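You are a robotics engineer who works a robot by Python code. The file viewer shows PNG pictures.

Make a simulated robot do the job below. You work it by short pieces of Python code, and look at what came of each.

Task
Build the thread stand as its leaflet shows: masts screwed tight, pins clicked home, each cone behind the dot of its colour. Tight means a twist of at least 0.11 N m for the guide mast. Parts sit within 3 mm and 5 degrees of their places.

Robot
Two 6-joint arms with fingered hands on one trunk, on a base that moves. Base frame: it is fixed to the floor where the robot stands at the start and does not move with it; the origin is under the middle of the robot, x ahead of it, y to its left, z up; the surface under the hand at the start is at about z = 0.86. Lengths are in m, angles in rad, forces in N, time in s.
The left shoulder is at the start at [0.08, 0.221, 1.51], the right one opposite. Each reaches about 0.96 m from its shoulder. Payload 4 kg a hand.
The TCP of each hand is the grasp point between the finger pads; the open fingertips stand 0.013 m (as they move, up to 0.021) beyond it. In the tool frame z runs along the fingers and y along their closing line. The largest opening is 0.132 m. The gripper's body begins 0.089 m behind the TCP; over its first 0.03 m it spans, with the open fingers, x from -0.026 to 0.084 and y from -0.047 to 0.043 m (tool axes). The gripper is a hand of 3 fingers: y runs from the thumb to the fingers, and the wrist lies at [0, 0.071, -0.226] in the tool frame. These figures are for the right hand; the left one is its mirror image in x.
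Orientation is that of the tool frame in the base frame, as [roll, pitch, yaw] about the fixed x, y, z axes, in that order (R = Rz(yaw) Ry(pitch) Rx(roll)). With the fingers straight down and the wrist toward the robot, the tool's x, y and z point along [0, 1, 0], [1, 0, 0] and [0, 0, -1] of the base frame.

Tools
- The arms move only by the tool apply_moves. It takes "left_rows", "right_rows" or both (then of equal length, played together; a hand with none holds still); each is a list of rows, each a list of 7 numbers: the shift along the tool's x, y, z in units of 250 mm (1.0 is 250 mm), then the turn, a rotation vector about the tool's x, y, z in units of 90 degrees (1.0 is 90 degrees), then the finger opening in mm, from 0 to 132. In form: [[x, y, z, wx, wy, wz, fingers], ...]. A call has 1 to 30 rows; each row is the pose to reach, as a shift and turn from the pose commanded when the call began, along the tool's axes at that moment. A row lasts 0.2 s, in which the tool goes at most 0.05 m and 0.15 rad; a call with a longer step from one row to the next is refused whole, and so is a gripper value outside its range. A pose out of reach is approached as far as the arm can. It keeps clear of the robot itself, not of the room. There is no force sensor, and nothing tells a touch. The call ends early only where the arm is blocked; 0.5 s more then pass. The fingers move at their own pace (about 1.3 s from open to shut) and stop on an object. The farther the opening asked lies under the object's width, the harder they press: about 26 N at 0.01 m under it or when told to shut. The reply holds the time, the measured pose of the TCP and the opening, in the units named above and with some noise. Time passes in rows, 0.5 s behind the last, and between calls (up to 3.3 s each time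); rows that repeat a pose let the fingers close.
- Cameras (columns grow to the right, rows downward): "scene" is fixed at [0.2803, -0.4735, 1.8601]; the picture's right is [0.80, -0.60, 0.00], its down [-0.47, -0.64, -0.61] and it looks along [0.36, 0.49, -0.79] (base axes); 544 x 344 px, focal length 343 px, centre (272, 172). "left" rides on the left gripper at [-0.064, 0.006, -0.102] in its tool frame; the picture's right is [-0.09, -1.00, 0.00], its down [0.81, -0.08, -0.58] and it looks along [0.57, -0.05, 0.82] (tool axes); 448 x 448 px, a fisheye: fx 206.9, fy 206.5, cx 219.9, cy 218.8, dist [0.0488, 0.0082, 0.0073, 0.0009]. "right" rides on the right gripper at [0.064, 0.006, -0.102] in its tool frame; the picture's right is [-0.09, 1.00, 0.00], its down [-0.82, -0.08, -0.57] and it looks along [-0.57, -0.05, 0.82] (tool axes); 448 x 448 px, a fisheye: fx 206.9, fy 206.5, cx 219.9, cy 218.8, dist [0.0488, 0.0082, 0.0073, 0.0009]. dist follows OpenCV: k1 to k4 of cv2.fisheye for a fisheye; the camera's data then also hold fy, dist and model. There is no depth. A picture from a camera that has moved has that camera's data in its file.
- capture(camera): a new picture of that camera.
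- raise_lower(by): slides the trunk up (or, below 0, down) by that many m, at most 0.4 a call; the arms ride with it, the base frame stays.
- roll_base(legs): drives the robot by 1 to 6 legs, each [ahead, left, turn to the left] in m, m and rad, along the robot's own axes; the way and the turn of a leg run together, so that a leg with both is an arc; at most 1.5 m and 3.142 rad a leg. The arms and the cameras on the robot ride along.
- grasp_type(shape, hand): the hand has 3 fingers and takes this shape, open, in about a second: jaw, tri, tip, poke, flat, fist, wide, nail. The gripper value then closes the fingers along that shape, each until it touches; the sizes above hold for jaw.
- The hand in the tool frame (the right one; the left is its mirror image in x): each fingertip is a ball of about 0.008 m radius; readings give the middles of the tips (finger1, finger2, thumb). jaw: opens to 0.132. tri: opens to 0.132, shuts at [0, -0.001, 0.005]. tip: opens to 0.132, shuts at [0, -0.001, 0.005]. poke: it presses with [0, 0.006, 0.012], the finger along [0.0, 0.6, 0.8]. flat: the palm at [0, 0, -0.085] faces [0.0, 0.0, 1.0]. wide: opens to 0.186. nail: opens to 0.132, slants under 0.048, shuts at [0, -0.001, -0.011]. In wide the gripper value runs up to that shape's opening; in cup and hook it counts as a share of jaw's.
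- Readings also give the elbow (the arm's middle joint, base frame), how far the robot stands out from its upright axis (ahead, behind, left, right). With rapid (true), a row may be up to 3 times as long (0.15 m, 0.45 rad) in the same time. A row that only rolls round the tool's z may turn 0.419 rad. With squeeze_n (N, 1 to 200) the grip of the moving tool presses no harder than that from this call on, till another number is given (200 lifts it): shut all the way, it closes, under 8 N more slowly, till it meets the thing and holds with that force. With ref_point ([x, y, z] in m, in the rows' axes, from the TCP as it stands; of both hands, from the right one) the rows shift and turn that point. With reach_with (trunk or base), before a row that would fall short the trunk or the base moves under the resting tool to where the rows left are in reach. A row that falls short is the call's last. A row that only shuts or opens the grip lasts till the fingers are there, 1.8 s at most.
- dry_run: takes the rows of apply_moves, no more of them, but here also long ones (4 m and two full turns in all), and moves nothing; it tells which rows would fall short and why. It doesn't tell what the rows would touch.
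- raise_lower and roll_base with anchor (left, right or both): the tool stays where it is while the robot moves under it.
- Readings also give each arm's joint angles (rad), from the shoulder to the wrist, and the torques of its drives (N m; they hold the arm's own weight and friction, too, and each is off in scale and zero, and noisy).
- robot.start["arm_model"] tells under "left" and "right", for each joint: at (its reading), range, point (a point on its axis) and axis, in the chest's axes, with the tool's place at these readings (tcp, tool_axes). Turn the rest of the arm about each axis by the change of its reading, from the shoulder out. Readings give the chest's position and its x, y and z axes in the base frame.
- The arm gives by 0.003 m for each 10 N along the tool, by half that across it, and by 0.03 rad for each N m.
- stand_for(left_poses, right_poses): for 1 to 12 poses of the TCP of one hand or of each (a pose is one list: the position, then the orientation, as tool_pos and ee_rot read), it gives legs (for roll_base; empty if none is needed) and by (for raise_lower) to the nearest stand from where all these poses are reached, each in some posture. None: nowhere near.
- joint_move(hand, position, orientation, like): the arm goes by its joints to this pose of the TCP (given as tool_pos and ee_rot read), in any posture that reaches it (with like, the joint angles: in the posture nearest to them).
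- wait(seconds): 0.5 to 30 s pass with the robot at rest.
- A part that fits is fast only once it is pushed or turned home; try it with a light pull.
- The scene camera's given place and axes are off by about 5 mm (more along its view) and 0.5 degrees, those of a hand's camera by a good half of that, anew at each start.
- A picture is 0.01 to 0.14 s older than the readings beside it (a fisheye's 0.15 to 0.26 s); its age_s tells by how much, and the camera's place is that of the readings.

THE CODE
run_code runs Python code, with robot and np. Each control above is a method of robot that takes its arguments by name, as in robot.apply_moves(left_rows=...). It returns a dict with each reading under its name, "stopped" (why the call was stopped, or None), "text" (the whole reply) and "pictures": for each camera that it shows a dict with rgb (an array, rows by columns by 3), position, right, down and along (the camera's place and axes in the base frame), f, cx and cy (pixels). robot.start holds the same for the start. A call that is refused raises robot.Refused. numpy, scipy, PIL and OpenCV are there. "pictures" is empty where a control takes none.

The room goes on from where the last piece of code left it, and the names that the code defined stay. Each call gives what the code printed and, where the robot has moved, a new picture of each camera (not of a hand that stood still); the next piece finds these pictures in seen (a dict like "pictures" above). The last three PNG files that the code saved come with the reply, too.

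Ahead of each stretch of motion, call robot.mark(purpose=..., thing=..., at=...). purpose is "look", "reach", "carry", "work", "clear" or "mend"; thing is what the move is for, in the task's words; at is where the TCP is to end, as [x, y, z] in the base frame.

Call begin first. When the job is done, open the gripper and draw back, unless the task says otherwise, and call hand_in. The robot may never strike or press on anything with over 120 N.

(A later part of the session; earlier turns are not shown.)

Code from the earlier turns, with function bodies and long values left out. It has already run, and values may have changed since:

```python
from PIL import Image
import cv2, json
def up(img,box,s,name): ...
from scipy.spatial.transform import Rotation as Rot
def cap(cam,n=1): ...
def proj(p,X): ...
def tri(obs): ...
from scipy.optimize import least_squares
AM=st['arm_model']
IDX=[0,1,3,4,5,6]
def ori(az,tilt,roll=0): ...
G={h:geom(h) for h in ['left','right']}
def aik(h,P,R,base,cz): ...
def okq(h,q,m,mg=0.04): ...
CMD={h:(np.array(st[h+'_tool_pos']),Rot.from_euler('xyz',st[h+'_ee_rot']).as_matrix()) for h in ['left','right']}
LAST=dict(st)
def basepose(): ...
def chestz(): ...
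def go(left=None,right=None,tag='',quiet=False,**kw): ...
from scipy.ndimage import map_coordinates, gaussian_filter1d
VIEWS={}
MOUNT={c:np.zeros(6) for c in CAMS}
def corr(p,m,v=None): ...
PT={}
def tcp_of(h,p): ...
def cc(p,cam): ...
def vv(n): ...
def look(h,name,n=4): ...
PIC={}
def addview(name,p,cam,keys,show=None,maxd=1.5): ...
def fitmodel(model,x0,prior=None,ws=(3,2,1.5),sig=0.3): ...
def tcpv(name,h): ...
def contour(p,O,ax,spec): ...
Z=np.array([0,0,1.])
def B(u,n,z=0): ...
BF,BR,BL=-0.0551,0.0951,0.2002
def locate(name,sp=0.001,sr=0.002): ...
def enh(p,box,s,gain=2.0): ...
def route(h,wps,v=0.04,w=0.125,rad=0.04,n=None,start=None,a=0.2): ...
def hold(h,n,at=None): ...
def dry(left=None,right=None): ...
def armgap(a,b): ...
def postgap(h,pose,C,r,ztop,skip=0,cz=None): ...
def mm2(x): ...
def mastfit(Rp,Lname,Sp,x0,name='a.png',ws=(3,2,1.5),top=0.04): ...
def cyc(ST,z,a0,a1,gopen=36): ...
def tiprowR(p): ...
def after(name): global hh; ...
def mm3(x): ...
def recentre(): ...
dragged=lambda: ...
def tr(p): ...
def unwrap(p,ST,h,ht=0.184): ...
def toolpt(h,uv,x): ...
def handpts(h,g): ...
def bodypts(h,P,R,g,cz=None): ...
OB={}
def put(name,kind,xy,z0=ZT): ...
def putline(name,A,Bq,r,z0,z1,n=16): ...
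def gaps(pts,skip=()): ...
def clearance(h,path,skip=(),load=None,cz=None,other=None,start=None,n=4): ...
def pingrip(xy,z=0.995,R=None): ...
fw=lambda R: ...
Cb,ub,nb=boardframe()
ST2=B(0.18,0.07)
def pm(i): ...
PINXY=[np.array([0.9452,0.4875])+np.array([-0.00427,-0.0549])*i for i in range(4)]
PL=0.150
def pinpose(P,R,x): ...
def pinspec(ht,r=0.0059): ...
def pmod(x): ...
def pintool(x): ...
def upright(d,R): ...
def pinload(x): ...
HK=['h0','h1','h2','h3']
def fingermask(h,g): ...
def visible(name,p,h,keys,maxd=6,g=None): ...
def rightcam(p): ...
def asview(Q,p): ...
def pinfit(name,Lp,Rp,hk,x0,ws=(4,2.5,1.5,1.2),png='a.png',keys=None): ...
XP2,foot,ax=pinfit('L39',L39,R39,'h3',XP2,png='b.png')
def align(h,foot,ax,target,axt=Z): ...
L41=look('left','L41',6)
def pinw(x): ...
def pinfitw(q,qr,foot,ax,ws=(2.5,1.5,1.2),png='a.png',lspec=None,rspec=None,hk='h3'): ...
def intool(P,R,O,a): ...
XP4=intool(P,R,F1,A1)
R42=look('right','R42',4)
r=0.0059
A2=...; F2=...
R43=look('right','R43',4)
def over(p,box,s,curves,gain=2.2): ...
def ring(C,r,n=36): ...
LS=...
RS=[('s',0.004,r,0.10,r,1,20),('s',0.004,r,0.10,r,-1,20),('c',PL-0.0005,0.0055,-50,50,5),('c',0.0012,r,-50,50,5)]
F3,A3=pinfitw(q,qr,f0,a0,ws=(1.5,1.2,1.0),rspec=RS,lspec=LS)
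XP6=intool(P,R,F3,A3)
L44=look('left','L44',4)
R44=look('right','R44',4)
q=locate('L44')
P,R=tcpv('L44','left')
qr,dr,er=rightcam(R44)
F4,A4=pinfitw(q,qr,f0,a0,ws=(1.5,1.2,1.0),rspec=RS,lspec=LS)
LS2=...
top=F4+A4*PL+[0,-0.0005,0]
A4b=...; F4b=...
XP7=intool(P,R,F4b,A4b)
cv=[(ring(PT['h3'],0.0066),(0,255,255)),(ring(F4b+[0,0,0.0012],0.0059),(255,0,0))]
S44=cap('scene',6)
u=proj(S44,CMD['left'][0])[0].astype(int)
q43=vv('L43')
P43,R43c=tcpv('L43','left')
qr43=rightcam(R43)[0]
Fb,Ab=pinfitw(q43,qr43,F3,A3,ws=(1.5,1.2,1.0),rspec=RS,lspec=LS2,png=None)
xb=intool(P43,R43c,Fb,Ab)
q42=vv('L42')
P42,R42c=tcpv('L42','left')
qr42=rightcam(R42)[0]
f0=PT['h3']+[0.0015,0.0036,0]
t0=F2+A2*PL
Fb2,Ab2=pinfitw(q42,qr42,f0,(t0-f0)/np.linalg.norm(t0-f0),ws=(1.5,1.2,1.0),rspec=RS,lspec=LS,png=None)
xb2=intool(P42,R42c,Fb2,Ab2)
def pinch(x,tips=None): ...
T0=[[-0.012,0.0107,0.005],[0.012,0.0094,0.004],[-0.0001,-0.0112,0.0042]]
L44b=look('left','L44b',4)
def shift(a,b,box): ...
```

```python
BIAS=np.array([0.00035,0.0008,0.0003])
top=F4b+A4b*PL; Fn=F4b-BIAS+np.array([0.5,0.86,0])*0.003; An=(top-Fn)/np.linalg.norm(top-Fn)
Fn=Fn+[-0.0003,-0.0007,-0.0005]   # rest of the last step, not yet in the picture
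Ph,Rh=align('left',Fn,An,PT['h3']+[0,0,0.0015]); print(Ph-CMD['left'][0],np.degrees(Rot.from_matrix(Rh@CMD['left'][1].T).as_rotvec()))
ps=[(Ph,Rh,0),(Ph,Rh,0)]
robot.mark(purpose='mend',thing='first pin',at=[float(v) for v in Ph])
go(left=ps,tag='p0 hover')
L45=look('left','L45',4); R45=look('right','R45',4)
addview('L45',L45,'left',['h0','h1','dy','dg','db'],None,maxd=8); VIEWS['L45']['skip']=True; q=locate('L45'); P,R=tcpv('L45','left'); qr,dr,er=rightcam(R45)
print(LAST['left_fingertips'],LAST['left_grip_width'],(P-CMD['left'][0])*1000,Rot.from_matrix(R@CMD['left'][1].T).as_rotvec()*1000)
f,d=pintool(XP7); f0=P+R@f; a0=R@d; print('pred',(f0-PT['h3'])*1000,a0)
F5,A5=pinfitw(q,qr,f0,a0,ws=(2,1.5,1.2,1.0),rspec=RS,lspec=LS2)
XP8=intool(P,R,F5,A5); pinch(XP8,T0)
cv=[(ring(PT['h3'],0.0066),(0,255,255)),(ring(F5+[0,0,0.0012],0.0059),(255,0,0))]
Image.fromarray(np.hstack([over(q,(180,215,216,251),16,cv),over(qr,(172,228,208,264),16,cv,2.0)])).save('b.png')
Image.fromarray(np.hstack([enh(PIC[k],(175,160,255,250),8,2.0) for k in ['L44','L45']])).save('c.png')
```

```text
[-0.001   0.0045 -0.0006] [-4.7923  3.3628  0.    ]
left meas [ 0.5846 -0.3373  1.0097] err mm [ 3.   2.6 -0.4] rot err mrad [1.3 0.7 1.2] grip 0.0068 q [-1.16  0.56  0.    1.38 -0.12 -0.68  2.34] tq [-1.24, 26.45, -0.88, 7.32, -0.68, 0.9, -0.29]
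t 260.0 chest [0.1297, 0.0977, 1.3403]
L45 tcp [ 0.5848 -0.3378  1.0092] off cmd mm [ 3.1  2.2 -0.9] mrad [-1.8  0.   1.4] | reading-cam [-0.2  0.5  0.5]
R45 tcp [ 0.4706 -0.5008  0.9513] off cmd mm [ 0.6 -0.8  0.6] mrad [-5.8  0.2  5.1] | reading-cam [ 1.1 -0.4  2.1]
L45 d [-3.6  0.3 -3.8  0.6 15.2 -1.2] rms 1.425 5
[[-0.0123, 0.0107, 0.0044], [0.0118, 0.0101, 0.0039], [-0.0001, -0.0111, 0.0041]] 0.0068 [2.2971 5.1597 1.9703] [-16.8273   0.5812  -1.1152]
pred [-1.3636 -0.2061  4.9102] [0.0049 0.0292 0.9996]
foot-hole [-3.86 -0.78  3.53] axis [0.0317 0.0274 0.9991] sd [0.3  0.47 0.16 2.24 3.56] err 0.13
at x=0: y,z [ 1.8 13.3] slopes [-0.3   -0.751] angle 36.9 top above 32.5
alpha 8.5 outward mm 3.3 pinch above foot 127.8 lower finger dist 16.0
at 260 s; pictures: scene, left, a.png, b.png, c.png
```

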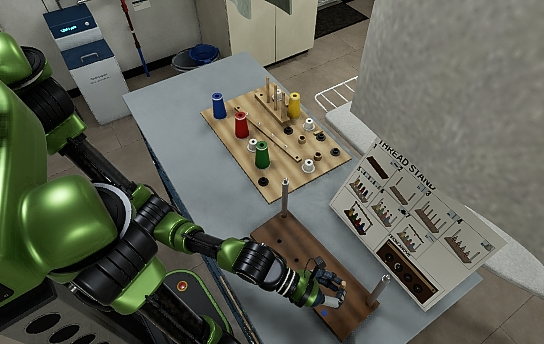

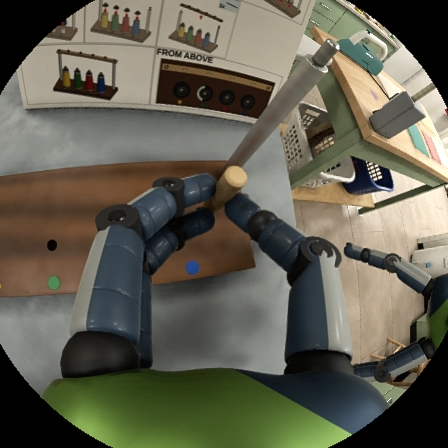

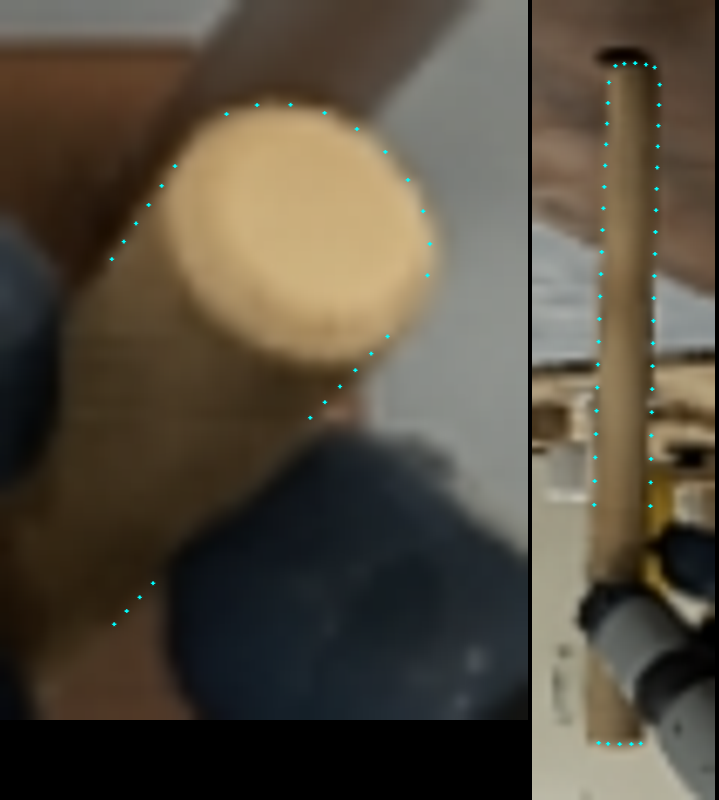

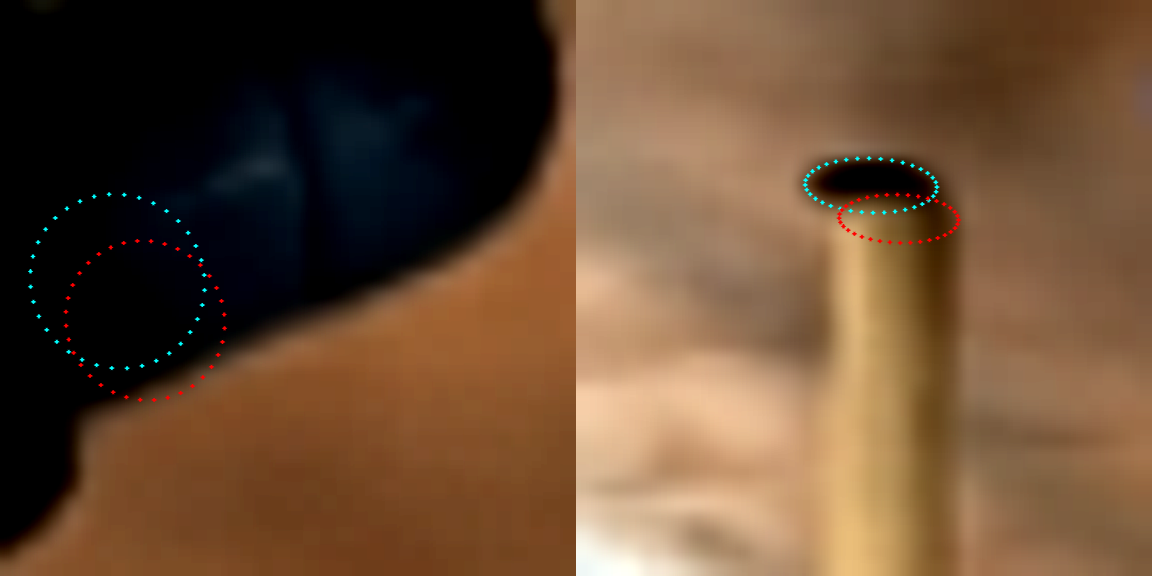

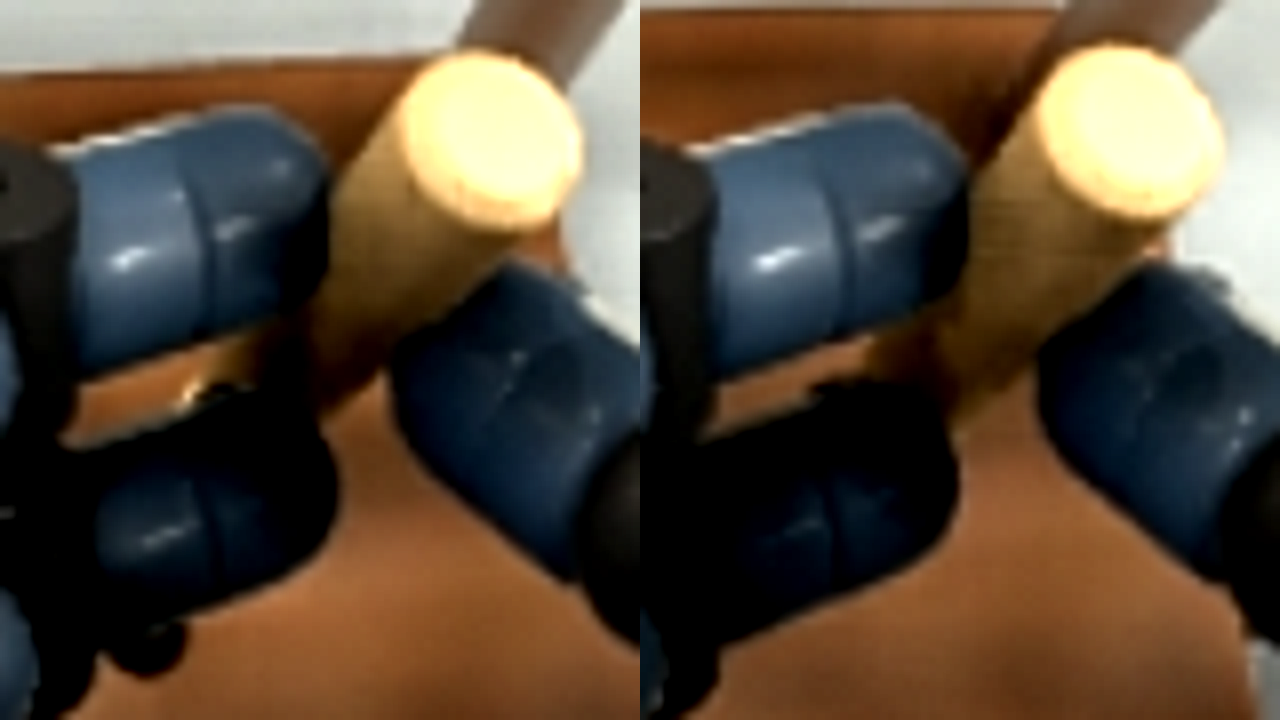

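```python
def boardcam(p,cam,keys,lines=None,masts=(),png=None,sp=0.001,sr=0.002,x0=None):
    def m(x):
        q=corr(p,MOUNT[cam],x); o=[(q,PT[k],Z,[('c',0,0.0066 if k in HK else 0.0079,0,330,12)]) for k in keys]
        if lines: o.append((q,Cb,Z,lines))
        for S_,h0,h1 in masts: o.append((q,S_,Z,[('s',h0,0.009,h1,0.009,1,10),('s',h0,0.009,h1,0.009,-1,10)]))
        return o
    x,sd,e=fitmodel(m,np.zeros(6) if x0 is None else x0,prior=lambda x:np.r_[x[:3]/sp,x[3:]/sr],ws=(3,2,1.5,1.2)); q=corr(p,MOUNT[cam],x)
    P,R=tcp_of(cam,corr(p,np.zeros(6),x)); print('d',(x*1000).round(1),'err',round(e,2),'tcp-cmd',((P-CMD[cam][0])*1000).round(1),'mrad',(Rot.from_matrix(R@CMD[cam][1].T).as_rotvec()*1000).round(1))
    if png:
        im=np.array(Image.fromarray(p['rgb']).resize((1344,1344),Image.BICUBIC))
        for mm in m(x):
            for u in (((contour(*mm)[0]+.5)*3-.5)*16).round().astype(int): cv2.circle(im,tuple(map(int,u)),22,(0,255,255),-1,cv2.LINE_AA,4)
        Image.fromarray(im[:1000,:1100]).save(png)
    return q,P,R
LN=[('l',B(-0.03,BR),B(0.15,BR),14),('l',B(0.11,BF),B(0.195,BF),10),('l',B(BL,BF+0.005),B(BL,-0.01),6),('l',B(-0.1,BF),B(-0.03,BF),6)]
print(B(0.19,BF),ST2)
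q,P,R=boardcam(L45,'left',['h1','dg','db'],LN,[(ST2,0.06,0.17)],'c.png')
f,d=pintool(XP7); f0=P+R@f; a0=R@d; print('pred',(f0-PT['h3'])*1000,a0)
F5,A5=pinfitw(q,qr,f0,a0,ws=(2,1.5,1.2,1.0),rspec=RS,lspec=LS2)
XP8=intool(P,R,F5,A5); pinch(XP8,T0)
cv=[(ring(PT['h3'],0.0066),(0,255,255)),(ring(F5+[0,0,0.0012],0.0059),(255,0,0))]
Image.fromarray(over(qr,(178,230,202,254),25,cv,2.0)).save('b.png')
```

```text
[ 0.5416 -0.4114  0.8827] [ 0.6662 -0.3971  0.8827]
d [ 0.9  0.6 -1.4 -0.6 -4.   2.9] err 0.1 tcp-cmd [2.1 2.3 0.4] mrad [ 2.9 -0.6 -0.5]
pred [-1.4161 -0.6041  3.2311] [0.0037 0.0095 0.9999]
foot-hole [-3.69 -0.31  3.46] axis [0.0221 0.0082 0.9997] sd [0.29 0.45 0.15 2.18 3.44] err 0.11
at x=0: y,z [ 2.3 12.1] slopes [-0.304 -0.765] angle 37.4 top above 33.6
alpha 8.2 outward mm 2.1 pinch above foot 126.1 lower finger dist 14.9
at 260 s; pictures: c.png, a.png, b.png
```

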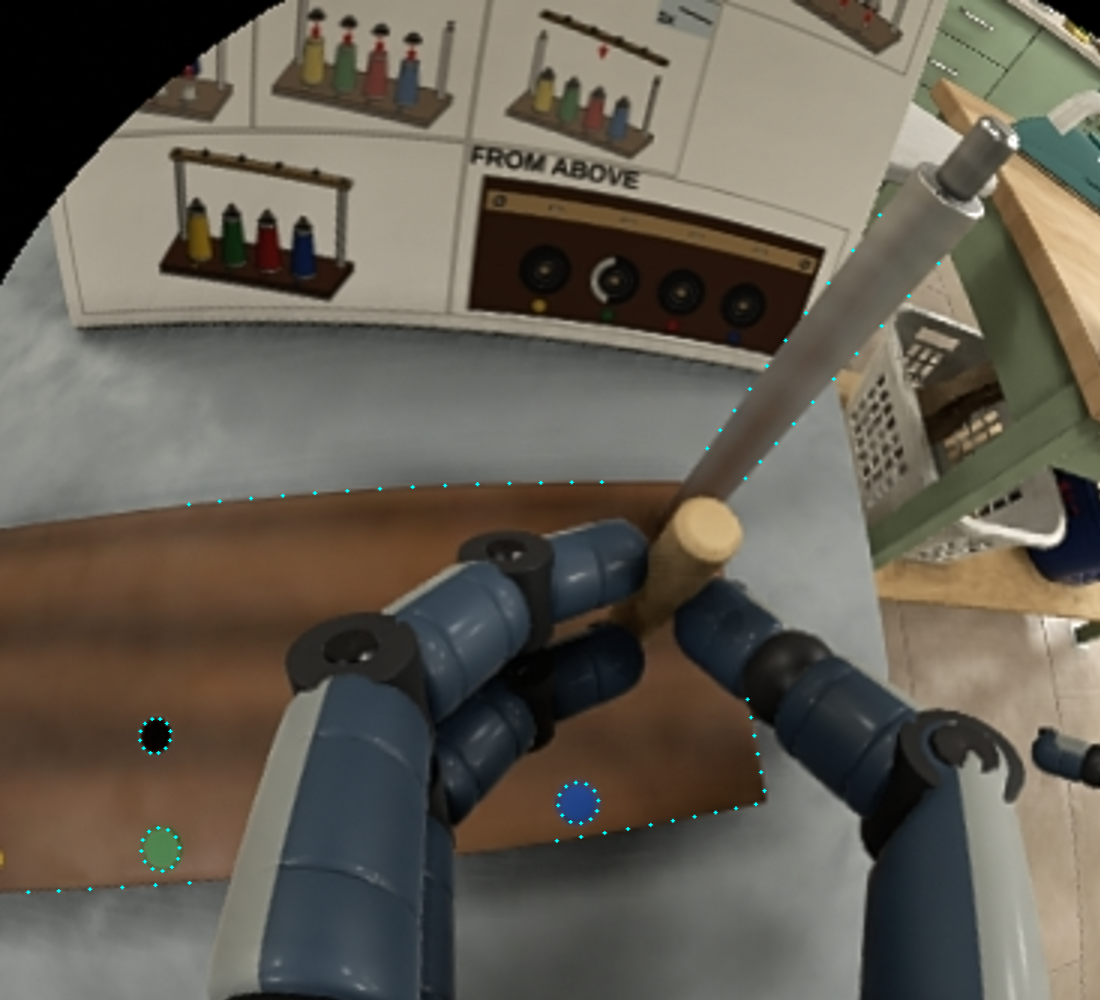

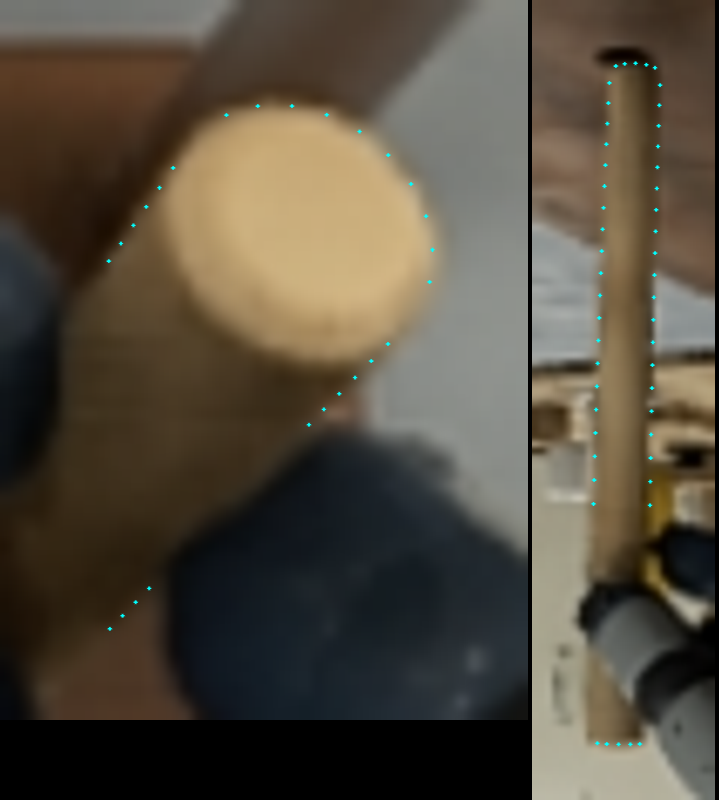

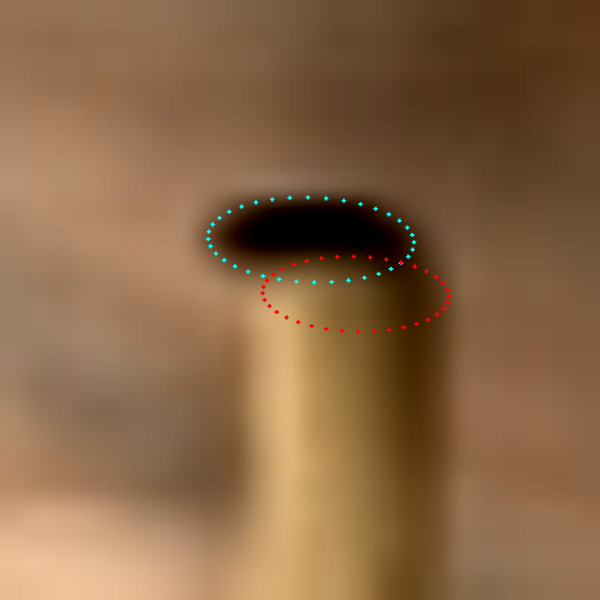

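```python
P0,R0c=CMD['left']; sh=np.array([0.0034,0.0015,0])
ps=[(P0+sh+[0,0,-0.0008],R0c,0),(P0+sh+[0,0,-0.0018],R0c,0),(P0+sh+[0,0,-0.004],R0c,0),(P0+sh+[0,0,-0.006],R0c,0)]
robot.mark(purpose='work',thing='first pin',at=[float(v) for v in ps[-1][0]])
go(left=ps,tag='p0 enter')
L46=look('left','L46',4); R46=look('right','R46',4)
q,P,R=boardcam(L46,'left',['h1','dg','db'],LN); qr,dr,er=rightcam(R46)
print(LAST['left_fingertips'],LAST['left_grip_width'])
f,d=pintool(XP8); f0=P+R@f; a0=R@d; print('pred',(f0-PT['h3'])*1000,a0)
RS2=RS[:3]
F6,A6=pinfitw(q,qr,f0,a0,ws=(2,1.5,1.2,1.0),rspec=RS2,lspec=LS2)
XP9=intool(P,R,F6,A6); pinch(XP9,T0)
cv=[(ring(PT['h3'],0.0066),(0,255,255))]
Image.fromarray(np.hstack([over(qr,(178,230,202,254),25,cv,2.0),enh(R46,(178,230,202,254),25,2.0)])).save('b.png')
```

```text
left meas [ 0.5875 -0.3354  1.0044] err mm [2.5 3.  0.3] rot err mrad [ 0.9 -1.4  2.4] grip 0.0069 q [-1.16  0.56  0.    1.37 -0.12 -0.66  2.34] tq [-1.11, 26.64, -0.75, 7.21, -0.68, 0.84, -0.29]
t 261.1 chest [0.1296, 0.0974, 1.3404]
L46 tcp [ 0.5896 -0.3375  1.0035] off cmd mm [ 4.6  1.  -0.6] mrad [-0.5 -0.3  4. ] | reading-cam [-2.1  2.1  0.9]
R46 tcp [ 0.4706 -0.501   0.9513] off cmd mm [ 0.6 -1.   0.6] mrad [-5.9  0.   5. ] | reading-cam [ 1.  -0.4  2.1]
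d [ 0.2  1.7 -1.7 -2.7  0.   2.1] err 0.11 tcp-cmd [2.2 1.5 0.4] mrad [0.2 1.5 1.2]
[[-0.0123, 0.0107, 0.0044], [0.0118, 0.0101, 0.0039], [-0.0001, -0.0111, 0.0041]] 0.0069
pred [-0.4437  0.0473 -2.4658] [0.0242 0.0109 0.9996]
foot-hole [-0.44  0.8  -2.47] axis [0.0238 0.0055 0.9997] sd [0.39 0.57 0.17 3.03 4.07] err 0.1
at x=0: y,z [ 2.5 12. ] slopes [-0.311 -0.764] angle 37.4 top above 33.6
alpha 8.0 outward mm 2.0 pinch above foot 126.1 lower finger dist 14.8
at 261 s; pictures: scene, left, a.png, b.png
```

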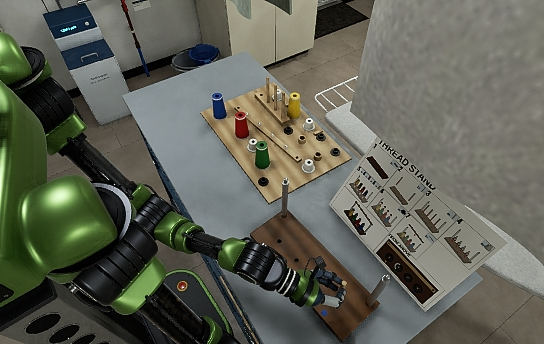

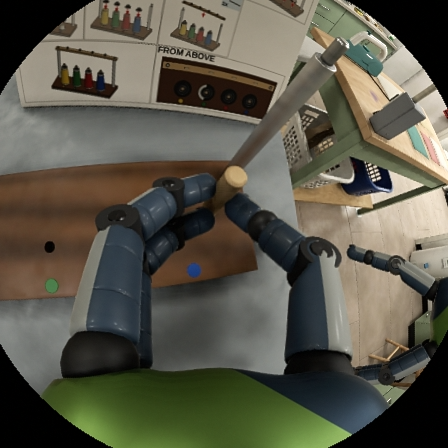

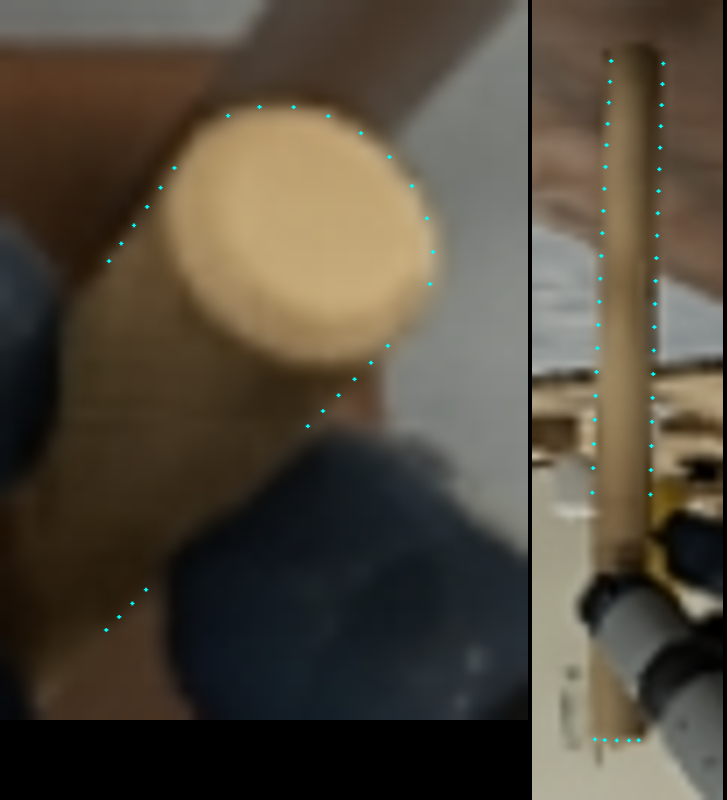

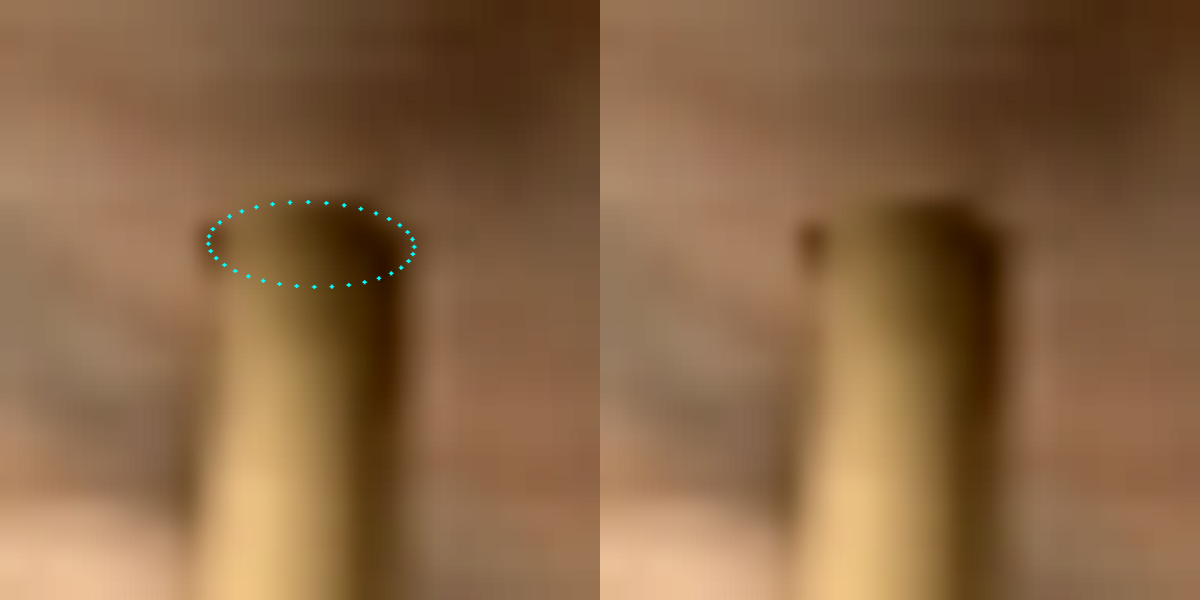

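```python
P0,R0c=CMD['left']; sh=np.array([-0.003,-0.0008,0])
ps=[(P0+sh*s+[0,0,-d],R0c,0) for s,d in ((0.6,0.002),(1,0.005),(1,0.008),(1,0.010))]
robot.mark(purpose='work',thing='first pin',at=[float(v) for v in ps[-1][0]])
go(left=ps,tag='p0 down')
def pincheck(n,x0,keys=['h1','dg','db'],png='a.png',hk='h3'):
    Lp=look('left','L'+n,4); Rp=look('right','R'+n,4)
    q,P,R=boardcam(Lp,'left',keys,LN); qr,dr,er=rightcam(Rp)
    print(LAST['left_fingertips'],LAST['left_grip_width'])
    f,d=pintool(x0); f0=P+R@f; a0=R@d; print('pred',((f0-PT[hk])*1000).round(1),a0)
    rs=[('s',0.022,r,0.10,r,1,20),('s',0.022,r,0.10,r,-1,20),('c',PL-0.0005,0.0055,-50,50,5)]
    F,A=pinfitw(q,qr,f0,a0,ws=(3,2,1.5,1.2,1.0),rspec=rs,lspec=LS2,png=png,hk=hk); x=intool(P,R,F,A); pinch(x,T0); return x,F,A
XP10,F7,A7=pincheck('47',XP9)
```

```text
left meas [ 0.5839 -0.3362  0.9937] err mm [ 1.9  3.  -0.4] rot err mrad [ 0.9 -1.4  2.4] grip 0.0004 q [-1.16  0.55  0.    1.35 -0.13 -0.64  2.35] tq [-0.92, 26.36, -0.92, 7.03, -0.52, 0.78, -0.36]
t 262.5 chest [0.1296, 0.0973, 1.3403]
L47 tcp [ 0.5851 -0.337   0.9933] off cmd mm [ 3.1  2.3 -0.8] mrad [ 0.8 -0.5 -0.3] | reading-cam [-1.2  0.8  0.4]
R47 tcp [ 0.4706 -0.5011  0.9512] off cmd mm [ 0.6 -1.1  0.5] mrad [-5.9  0.   5. ] | reading-cam [ 1.1 -0.4  2.1]
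d [ 1.5  0.6 -0.1 -2.1  1.5 -1.5] err 0.11 tcp-cmd [ 2.   0.8 -0.4] mrad [-0.7  2.   0.1]
[[-0.0118, 0.0065, 0.0047], [0.0122, 0.0062, 0.0057], [-0.0004, -0.0066, 0.0036]] 0.0004
pred [ -3.7  -0.8 -13.4] [0.0244 0.0064 0.9997]
foot-hole [-13.05  -3.99 -13.51] axis [0.1028 0.0279 0.9943] sd [0.84 1.21 0.24 6.48 8.48] err 0.05
at x=0: y,z [ 1.8 12. ] slopes [-0.248 -0.652] angle 33.1 top above 32.6
alpha 11.3 outward mm 2.7 pinch above foot 126.7 lower finger dist 14.7
at 263 s; pictures: scene, left, a.png
```

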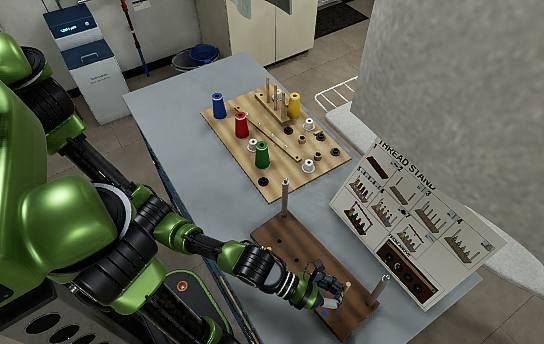

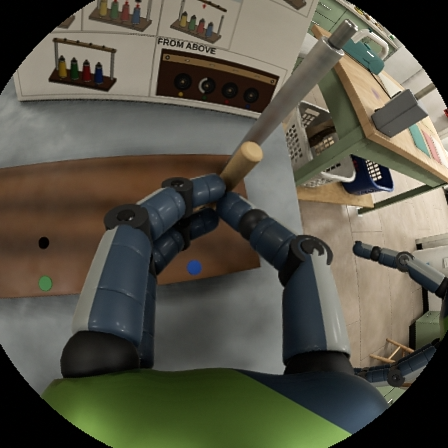

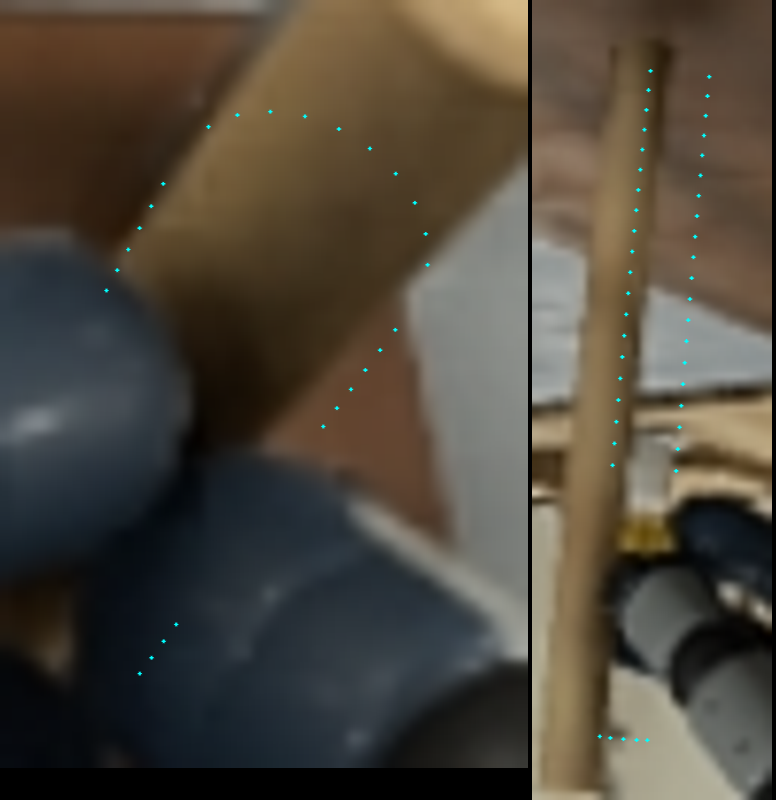

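```python
L47=PIC['L47']; R47=PIC['R47']
q,P,R=boardcam(L47,'left',['h1','dg','db'],LN); qr,dr,er=rightcam(R47)
L47b=look('left','L47b',4); R47b=look('right','R47b',4)
Image.fromarray(np.hstack([enh(L47,(200,130,280,230),8,1.6),enh(L47b,(200,130,280,230),8,1.6)])).save('b.png')
Image.fromarray(np.hstack([enh(R47,(160,225,215,350),8,1.6),enh(R47b,(160,225,215,350),8,1.6)])).save('c.png')
```

```text
d [ 1.5  0.6 -0.1 -2.1  1.5 -1.5] err 0.11 tcp-cmd [ 2.   0.8 -0.4] mrad [-0.7  2.   0.1]
L47b tcp [ 0.5851 -0.337   0.9933] off cmd mm [ 3.1  2.3 -0.8] mrad [ 0.8 -0.5 -0.3] | reading-cam [-1.2  0.8  0.4]
R47b tcp [ 0.4706 -0.5011  0.9512] off cmd mm [ 0.6 -1.1  0.5] mrad [-5.9  0.   5. ] | reading-cam [ 1.1 -0.4  2.1]
at 263 s; pictures: b.png, c.png
```

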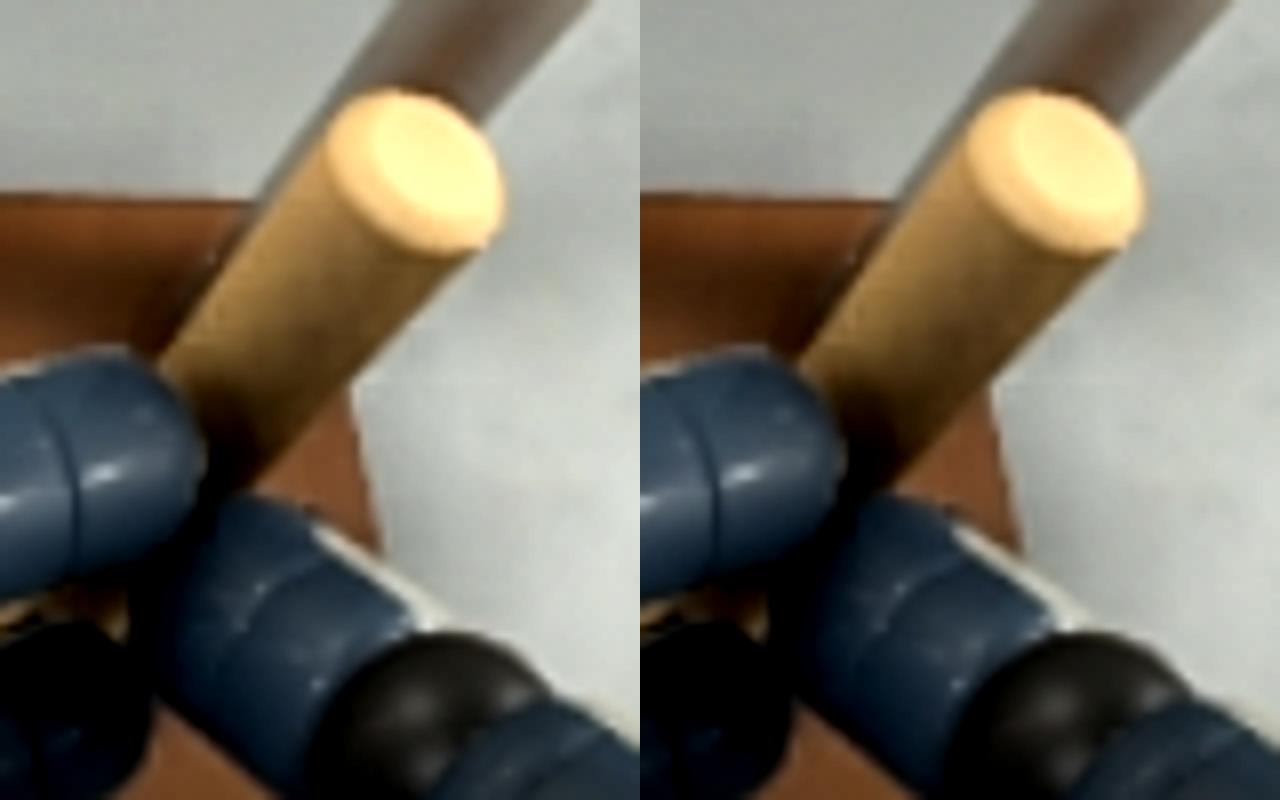

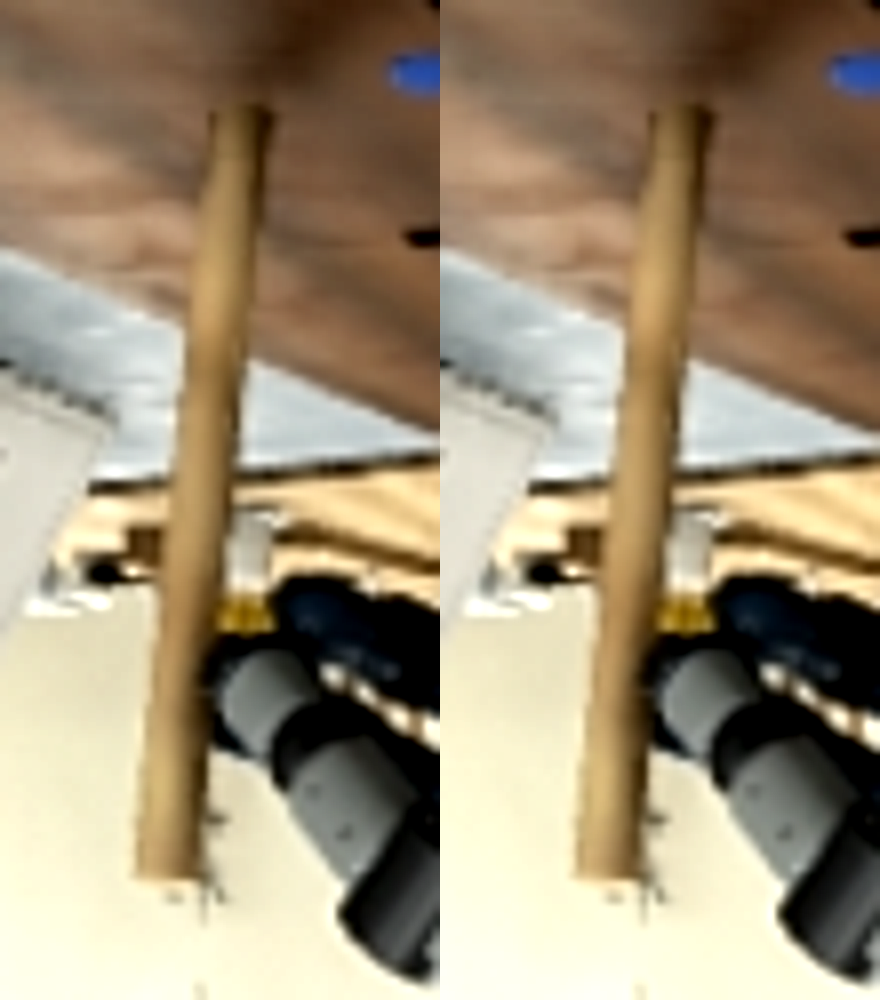

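```python
top,e=tri([(q,(200+420/8-.5,130+168/8-.5)),(qr,(160+168/8-.5,225+878/8-.5))]); print(top,e,top-PT['h3'])
a0=top-PT['h3']; a0/=np.linalg.norm(a0)
rs=[('s',0.015,r,0.10,r,1,20),('s',0.015,r,0.10,r,-1,20),('c',PL-0.0005,0.0055,-50,50,5)]
ls=[('c',PL-0.0012,r,110,250,10),('s',PL-0.003,r,PL-0.025,r,1,10),('s',PL-0.003,r,PL-0.022,r,-1,10)]
F7,A7=pinfitw(q,qr,top-a0*PL,a0,ws=(2,1.5,1.2,1.0),rspec=rs,lspec=ls)
print('top',F7+A7*PL,'lean deg',np.degrees(np.arccos(A7[2])))
print(list(OB.keys()))
```

```text
[ 0.6036 -0.3459  1.0276] [array([-0.08,  0.11]), array([-0.04,  0.03])] [ 0.0094 -0.0062  0.1449]
foot-hole [ 0.28  1.12 -3.73] axis [ 0.0633 -0.0511  0.9967] sd [0.5  0.68 0.15 3.97 5.06] err 0.12
top [ 0.6039 -0.3463  1.0285] lean deg 4.6656399038231084
['blue', 'red', 'green', 'yellow', 'seatA', 'seatB', 'seatC', 'seatD', 'p1', 'p2', 'p3', 'capA', 'capB', 'capC', 'capD', 'mast1', 'mast2', 'cup1', 'cup2', 'bar', 'rack', 'rest1', 'rest2']
at 263 s; pictures: a.png
```

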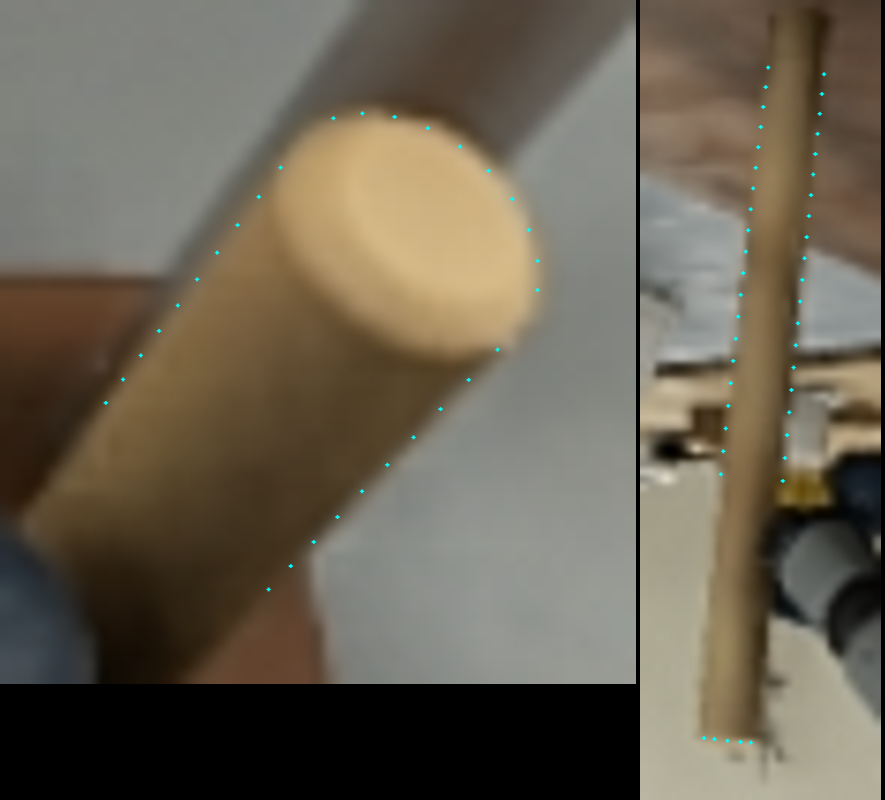

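```python
print(G['left']['L1']+G['left']['L2'], np.array(AM['left']['range']).round(2), IDX)
def putpin(name,F,A): OB[name]=[(*(F+A*(t+0.0075))[:2],0.0065,(F+A*t)[2],(F+A*(t+0.015))[2]) for t in np.arange(0,0.149,0.015)]
putpin('p0',F7,A7)
for az in (-10,10,20,30,40,50,70,90):
  for tl in (0,):
    o=[]
    for nm,P_ in (('h3lo',np.r_[PT['h3'][:2],0.925]),('h3hi',np.r_[PT['h3'][:2]+[0.004,-0.003],1.0]),('h2',np.r_[PT['h2'][:2],0.93]),('h0',np.r_[PT['h0'][:2],0.93]),('p1',np.r_[PINXY[1][:2],0.94]),('p1hi',np.r_[PINXY[1][:2],1.0])):
        qq,m,e=aik('left',P_,ori(az,tl),basepose(),chestz()); o.append(f"{nm} {m:.3f} {'ok ' if okq('left',qq,m) else 'BAD'} {qq[[3,4,5,6]].round(2)}")
    print(az,tl,' | '.join(o))
S47=cap('scene',6); print(proj(cc(S47,'scene') if 'scene' in MOUNT else S47,F7+A7*PL))
up(S47['rgb'],(325,265,375,325),14,'c.png')
```

```text
0.7210032280932797 [[-1.87  1.87]
 [-1.15  2.16]
 [ 0.    0.  ]
 [ 0.03  2.57]
 [-2.86  2.86]
 [-2.01  2.01]
 [-3.    3.  ]] [0, 1, 3, 4, 5, 6]
-10 0 h3lo -0.018 BAD [ 0.21  0.57 -0.96  2.16] | h3hi -0.007 BAD [ 0.21  0.54 -1.05  2.22] | h2 0.048 ok  [ 0.95  0.51 -1.31  2.3 ] | h0 0.164 ok  [ 1.59  0.58 -1.64  2.3 ] | p1 -0.064 BAD [ 0.21  0.64 -1.74  1.18] | p1hi -0.053 BAD [ 0.21  0.65 -1.8   1.23]
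10 0 h3lo -0.005 BAD [ 0.21  0.35 -0.79  2.59] | h3hi 0.007 ok  [ 0.48  0.29 -1.02  2.68] | h2 0.062 ok  [ 1.05  0.3  -1.21  2.68] | h0 0.181 ok  [ 1.66  0.39 -1.51  2.61] | p1 -0.040 BAD [ 0.21  0.7  -1.52  1.44] | p1hi -0.029 BAD [ 0.21  0.7  -1.58  1.49]
20 0 h3lo -0.001 BAD [ 0.21  0.19 -0.74  2.85] | h3hi 0.010 ok  [ 0.55  0.15 -1.01  2.91] | h2 0.066 ok  [ 1.08  0.18 -1.17  2.87] | h0 0.187 ok  [ 1.69  0.27 -1.46  2.77] | p1 -0.028 BAD [ 0.21  0.7  -1.41  1.57] | p1hi -0.017 BAD [ 0.21  0.7  -1.47  1.62]
30 0 h3lo -0.000 BAD [ 0.21  0.   -0.72  3.14] | h3hi 0.011 BAD [ 0.57  0.   -1.01  3.14] | h2 0.068 BAD [ 1.09  0.04 -1.16  3.08] | h0 0.191 ok  [ 1.7   0.15 -1.43  2.94] | p1 -0.016 BAD [ 0.21  0.7  -1.29  1.71] | p1hi -0.005 BAD [ 0.21  0.68 -1.35  1.76]
40 0 h3lo -0.001 BAD [ 0.21 -0.18 -0.74 -2.86] | h3hi 0.010 ok  [ 0.55 -0.14 -1.01 -2.92] | h2 0.068 BAD [ 1.09 -0.09 -1.16 -3.  ] | h0 0.193 BAD [ 1.71  0.02 -1.42  3.11] | p1 -0.005 BAD [ 0.21  0.67 -1.18  1.85] | p1hi 0.007 ok  [ 0.49  0.63 -1.35  1.99]
50 0 h3lo -0.005 BAD [ 0.21 -0.34 -0.79 -2.6 ] | h3hi 0.007 ok  [ 0.49 -0.28 -1.02 -2.69] | h2 0.065 ok  [ 1.07 -0.22 -1.18 -2.8 ] | h0 0.192 BAD [ 1.71 -0.11 -1.42 -3.  ] | p1 0.005 ok  [ 0.45  0.59 -1.16  2.09] | p1hi 0.017 ok  [ 0.65  0.56 -1.32  2.2 ]
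70 0 h3lo -0.018 BAD [ 0.21 -0.57 -0.96 -2.16] | h3hi -0.006 BAD [ 0.21 -0.54 -1.05 -2.23] | h2 0.053 ok  [ 0.99 -0.45 -1.27 -2.42] | h0 0.184 ok  [ 1.67 -0.35 -1.49 -2.66] | p1 0.021 ok  [ 0.7   0.39 -1.09  2.52] | p1hi 0.033 ok  [ 0.82  0.36 -1.23  2.58]
90 0 h3lo -0.037 BAD [ 0.21 -0.68 -1.18 -1.83] | h3hi -0.026 BAD [ 0.21 -0.66 -1.26 -1.89] | h2 0.035 ok  [ 0.84 -0.61 -1.4  -2.06] | h0 0.168 ok  [ 1.61 -0.55 -1.61 -2.35] | p1 0.029 ok  [ 0.78  0.12 -1.04  2.95] | p1hi 0.042 BAD [ 0.9   0.11 -1.18  2.97]
[[347.9288 283.5081]]
at 263 s; pictures: c.png
```

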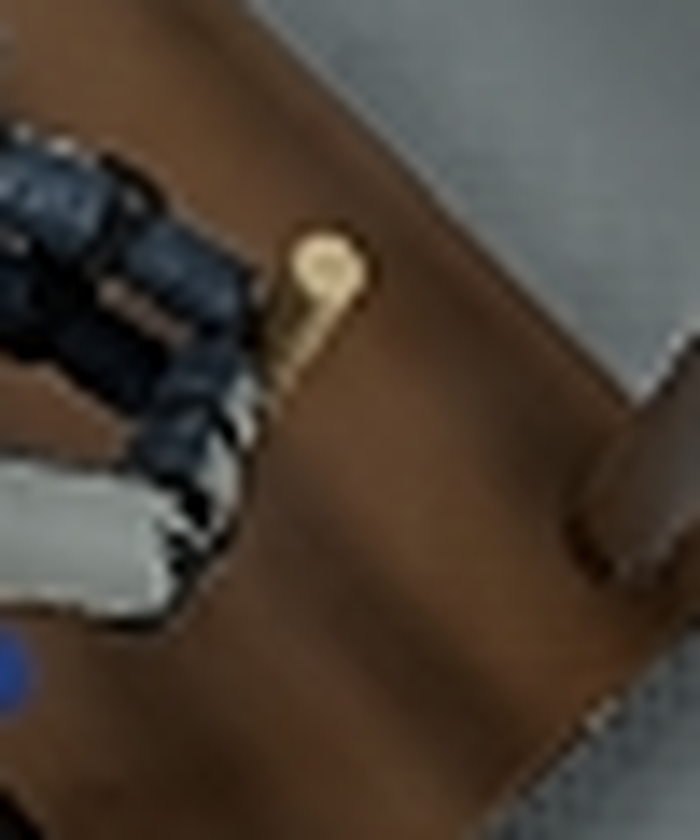

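```python
for az in (45,55,65,75,85):
    qq,m,e=aik('right',np.r_[PT['h3'][:2],0.93],ori(az,0),basepose(),chestz()); print(az,qq.round(2),round(m,3),e.round(2),okq('right',qq,m))
RV=ori(65,0); zt=0.960
Pg=F7+A7*((zt-0.0045-F7[2])/A7[2]); Pg=np.r_[Pg[:2],zt]-RV@np.array([0,0.001,0])-[0.0006,-0.001,0]
P0,R0c=CMD['left']
lp=route('left',[(P0+[-0.03,0.011,0.003],R0c,0),((0.535,-0.25,1.01),ori(-25,55),25),((0.535,-0.15,1.03),ori(-40,55),45)],v=0.035,rad=0.02)
rp=route('right',[(Pg+RV@np.array([0.07,0,0]),RV,50),(Pg,RV,50)],v=0.03,rad=0.03)
rp=hold('right',4)+rp; n=max(len(lp),len(rp)); lp+= [lp[-1]]*(n-len(lp)); print(n,len(rp))
clearance('left',lp[1:],other=rp[1:],start=lp[0],n=5); clearance('right',rp,other=lp,n=5)
clearance('right',[(np.r_[PT['h3'][:2],0.925],RV,14)],other=[lp[-1]],start=(np.r_[PT['h3'][:2],0.95],RV,14),skip=('p0',))
print(dry(lp,rp))
```

```text
45 [ 0.47  0.13  0.    2.11 -0.2  -1.57 -2.9 ] 0.302 [ 0.28 -0.16  0.97] True
55 [ 0.5   0.12  0.    2.12 -0.07 -1.55 -3.06] 0.304 [ 0.28 -0.16  0.97] False
65 [ 0.54  0.12  0.    2.12  0.06 -1.55  3.06] 0.304 [ 0.28 -0.16  0.97] False
75 [ 0.57  0.13  0.    2.11  0.2  -1.57  2.9 ] 0.302 [ 0.28 -0.16  0.97] True
85 [ 0.6   0.14  0.    2.1   0.32 -1.6   2.75] 0.297 [ 0.28 -0.17  0.97] True
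13 13
left gaps mm [('p0', 27, 0), ('other arm', 42, 11), ('board', 93, 0), ('mast1', 100, 6), ('mast2', 106, 0)]
right gaps mm [('mast2', 10, 11), ('p0', 15, 12), ('other arm', 42, 12), ('table', 61, 12), ('board', 64, 9)]
right gaps mm [('board', 30, 0), ('mast2', 31, 0), ('other arm', 46, 0), ('table', 52, 0)]
left rows 13 bad 0 max step [0.0336 0.1196]
10 [ 0.584 -0.375  0.96 ] [ 0.63  0.19  0.    2.13  0.12 -1.63  3.  ] 0.306 elb [ 0.3  -0.18  0.98] BAD
11 [ 0.594 -0.353  0.96 ] [ 0.57  0.19  0.    2.14  0.08 -1.63  3.05] 0.31 elb [ 0.3  -0.18  0.98] BAD
12 [ 0.6   -0.342  0.96 ] [ 0.53  0.18  0.    2.15  0.06 -1.63  3.07] 0.311 elb [ 0.3  -0.17  0.98] BAD
right rows 13 bad 3 max step [0.0271 0.0875]
['right hand would fall short: row 12, 13 (row 12: joint 6 at its end (1 is at the shoulder); short by 0.018 m and 0.0 rad; no clear posture reaches the last pose from here; it does with the base 0.071 m ahead and 0.071 to the left; it does with the tool turned by [0.471, -0.227, 0.0] rad about the base axes; with reach_with the robot looks for a place from which the rows are in reach)']
False
at 263 s; pictures: scene
```

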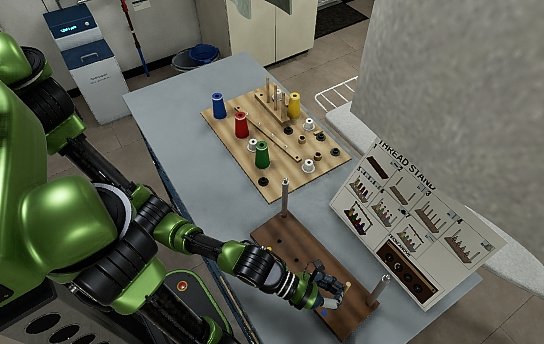

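```python
RV=ori(82,0)
Pg=F7+A7*((zt-0.0045-F7[2])/A7[2]); Pg=np.r_[Pg[:2],zt]-RV@np.array([0,0.001,0])-[0.0006,-0.001,0]
rp=route('right',[(Pg+RV@np.array([0.07,0.035,0]),RV,52),(Pg+RV@np.array([0.02,0.007,0]),RV,50),(Pg,RV,50)],v=0.028,rad=0.02)
rp=hold('right',3)+rp; n=max(len(lp),len(rp)); lp+= [lp[-1]]*(n-len(lp)); print(n,len(rp))
clearance('left',lp[1:],other=rp[1:],start=lp[0],n=5); clearance('right',rp,other=lp,n=5)
clearance('right',[(np.r_[PT['h3'][:2],0.925],RV,14)],other=[lp[-1]],start=(np.r_[PT['h3'][:2],0.95],RV,14),skip=('p0',))
print(dry(lp,rp)); print([round(g) for _,_,g in lp],[round(g) for _,_,g in rp])
```

```text
13 12
left gaps mm [('p0', 27, 0), ('other arm', 47, 0), ('board', 93, 0), ('mast1', 100, 6), ('mast2', 106, 0)]
right gaps mm [('p0', 12, 10), ('mast2', 16, 9), ('other arm', 47, 0), ('table', 61, 11), ('board', 64, 7)]
right gaps mm [('board', 30, 0), ('mast2', 38, 0), ('table', 52, 0), ('other arm', 57, 0)]
left rows 13 bad 0 max step [0.0336 0.1196]
right rows 12 bad 0 max step [0.0268 0.1019]
Traceback (most recent call last):
  File "code100", line 7, in <module>
    print(dry(lp,rp)); print([round(g) for _,_,g in lp],[round(g) for _,_,g in rp])
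          ~~~^^^^^^^
  File "code42", line 27, in dry
    t=robot.dry_run(**a)['text']; t=[l for l in t.split('\n') if 'fingertips at' not in l]; print(t); return not any('fall short' in l for l in t)
      ~~~~~~~~~~~~~^^^^^
Refused: give rows for one hand, or as many for the one as for the other
at 263 s; pictures: none, as the robot has not moved
```

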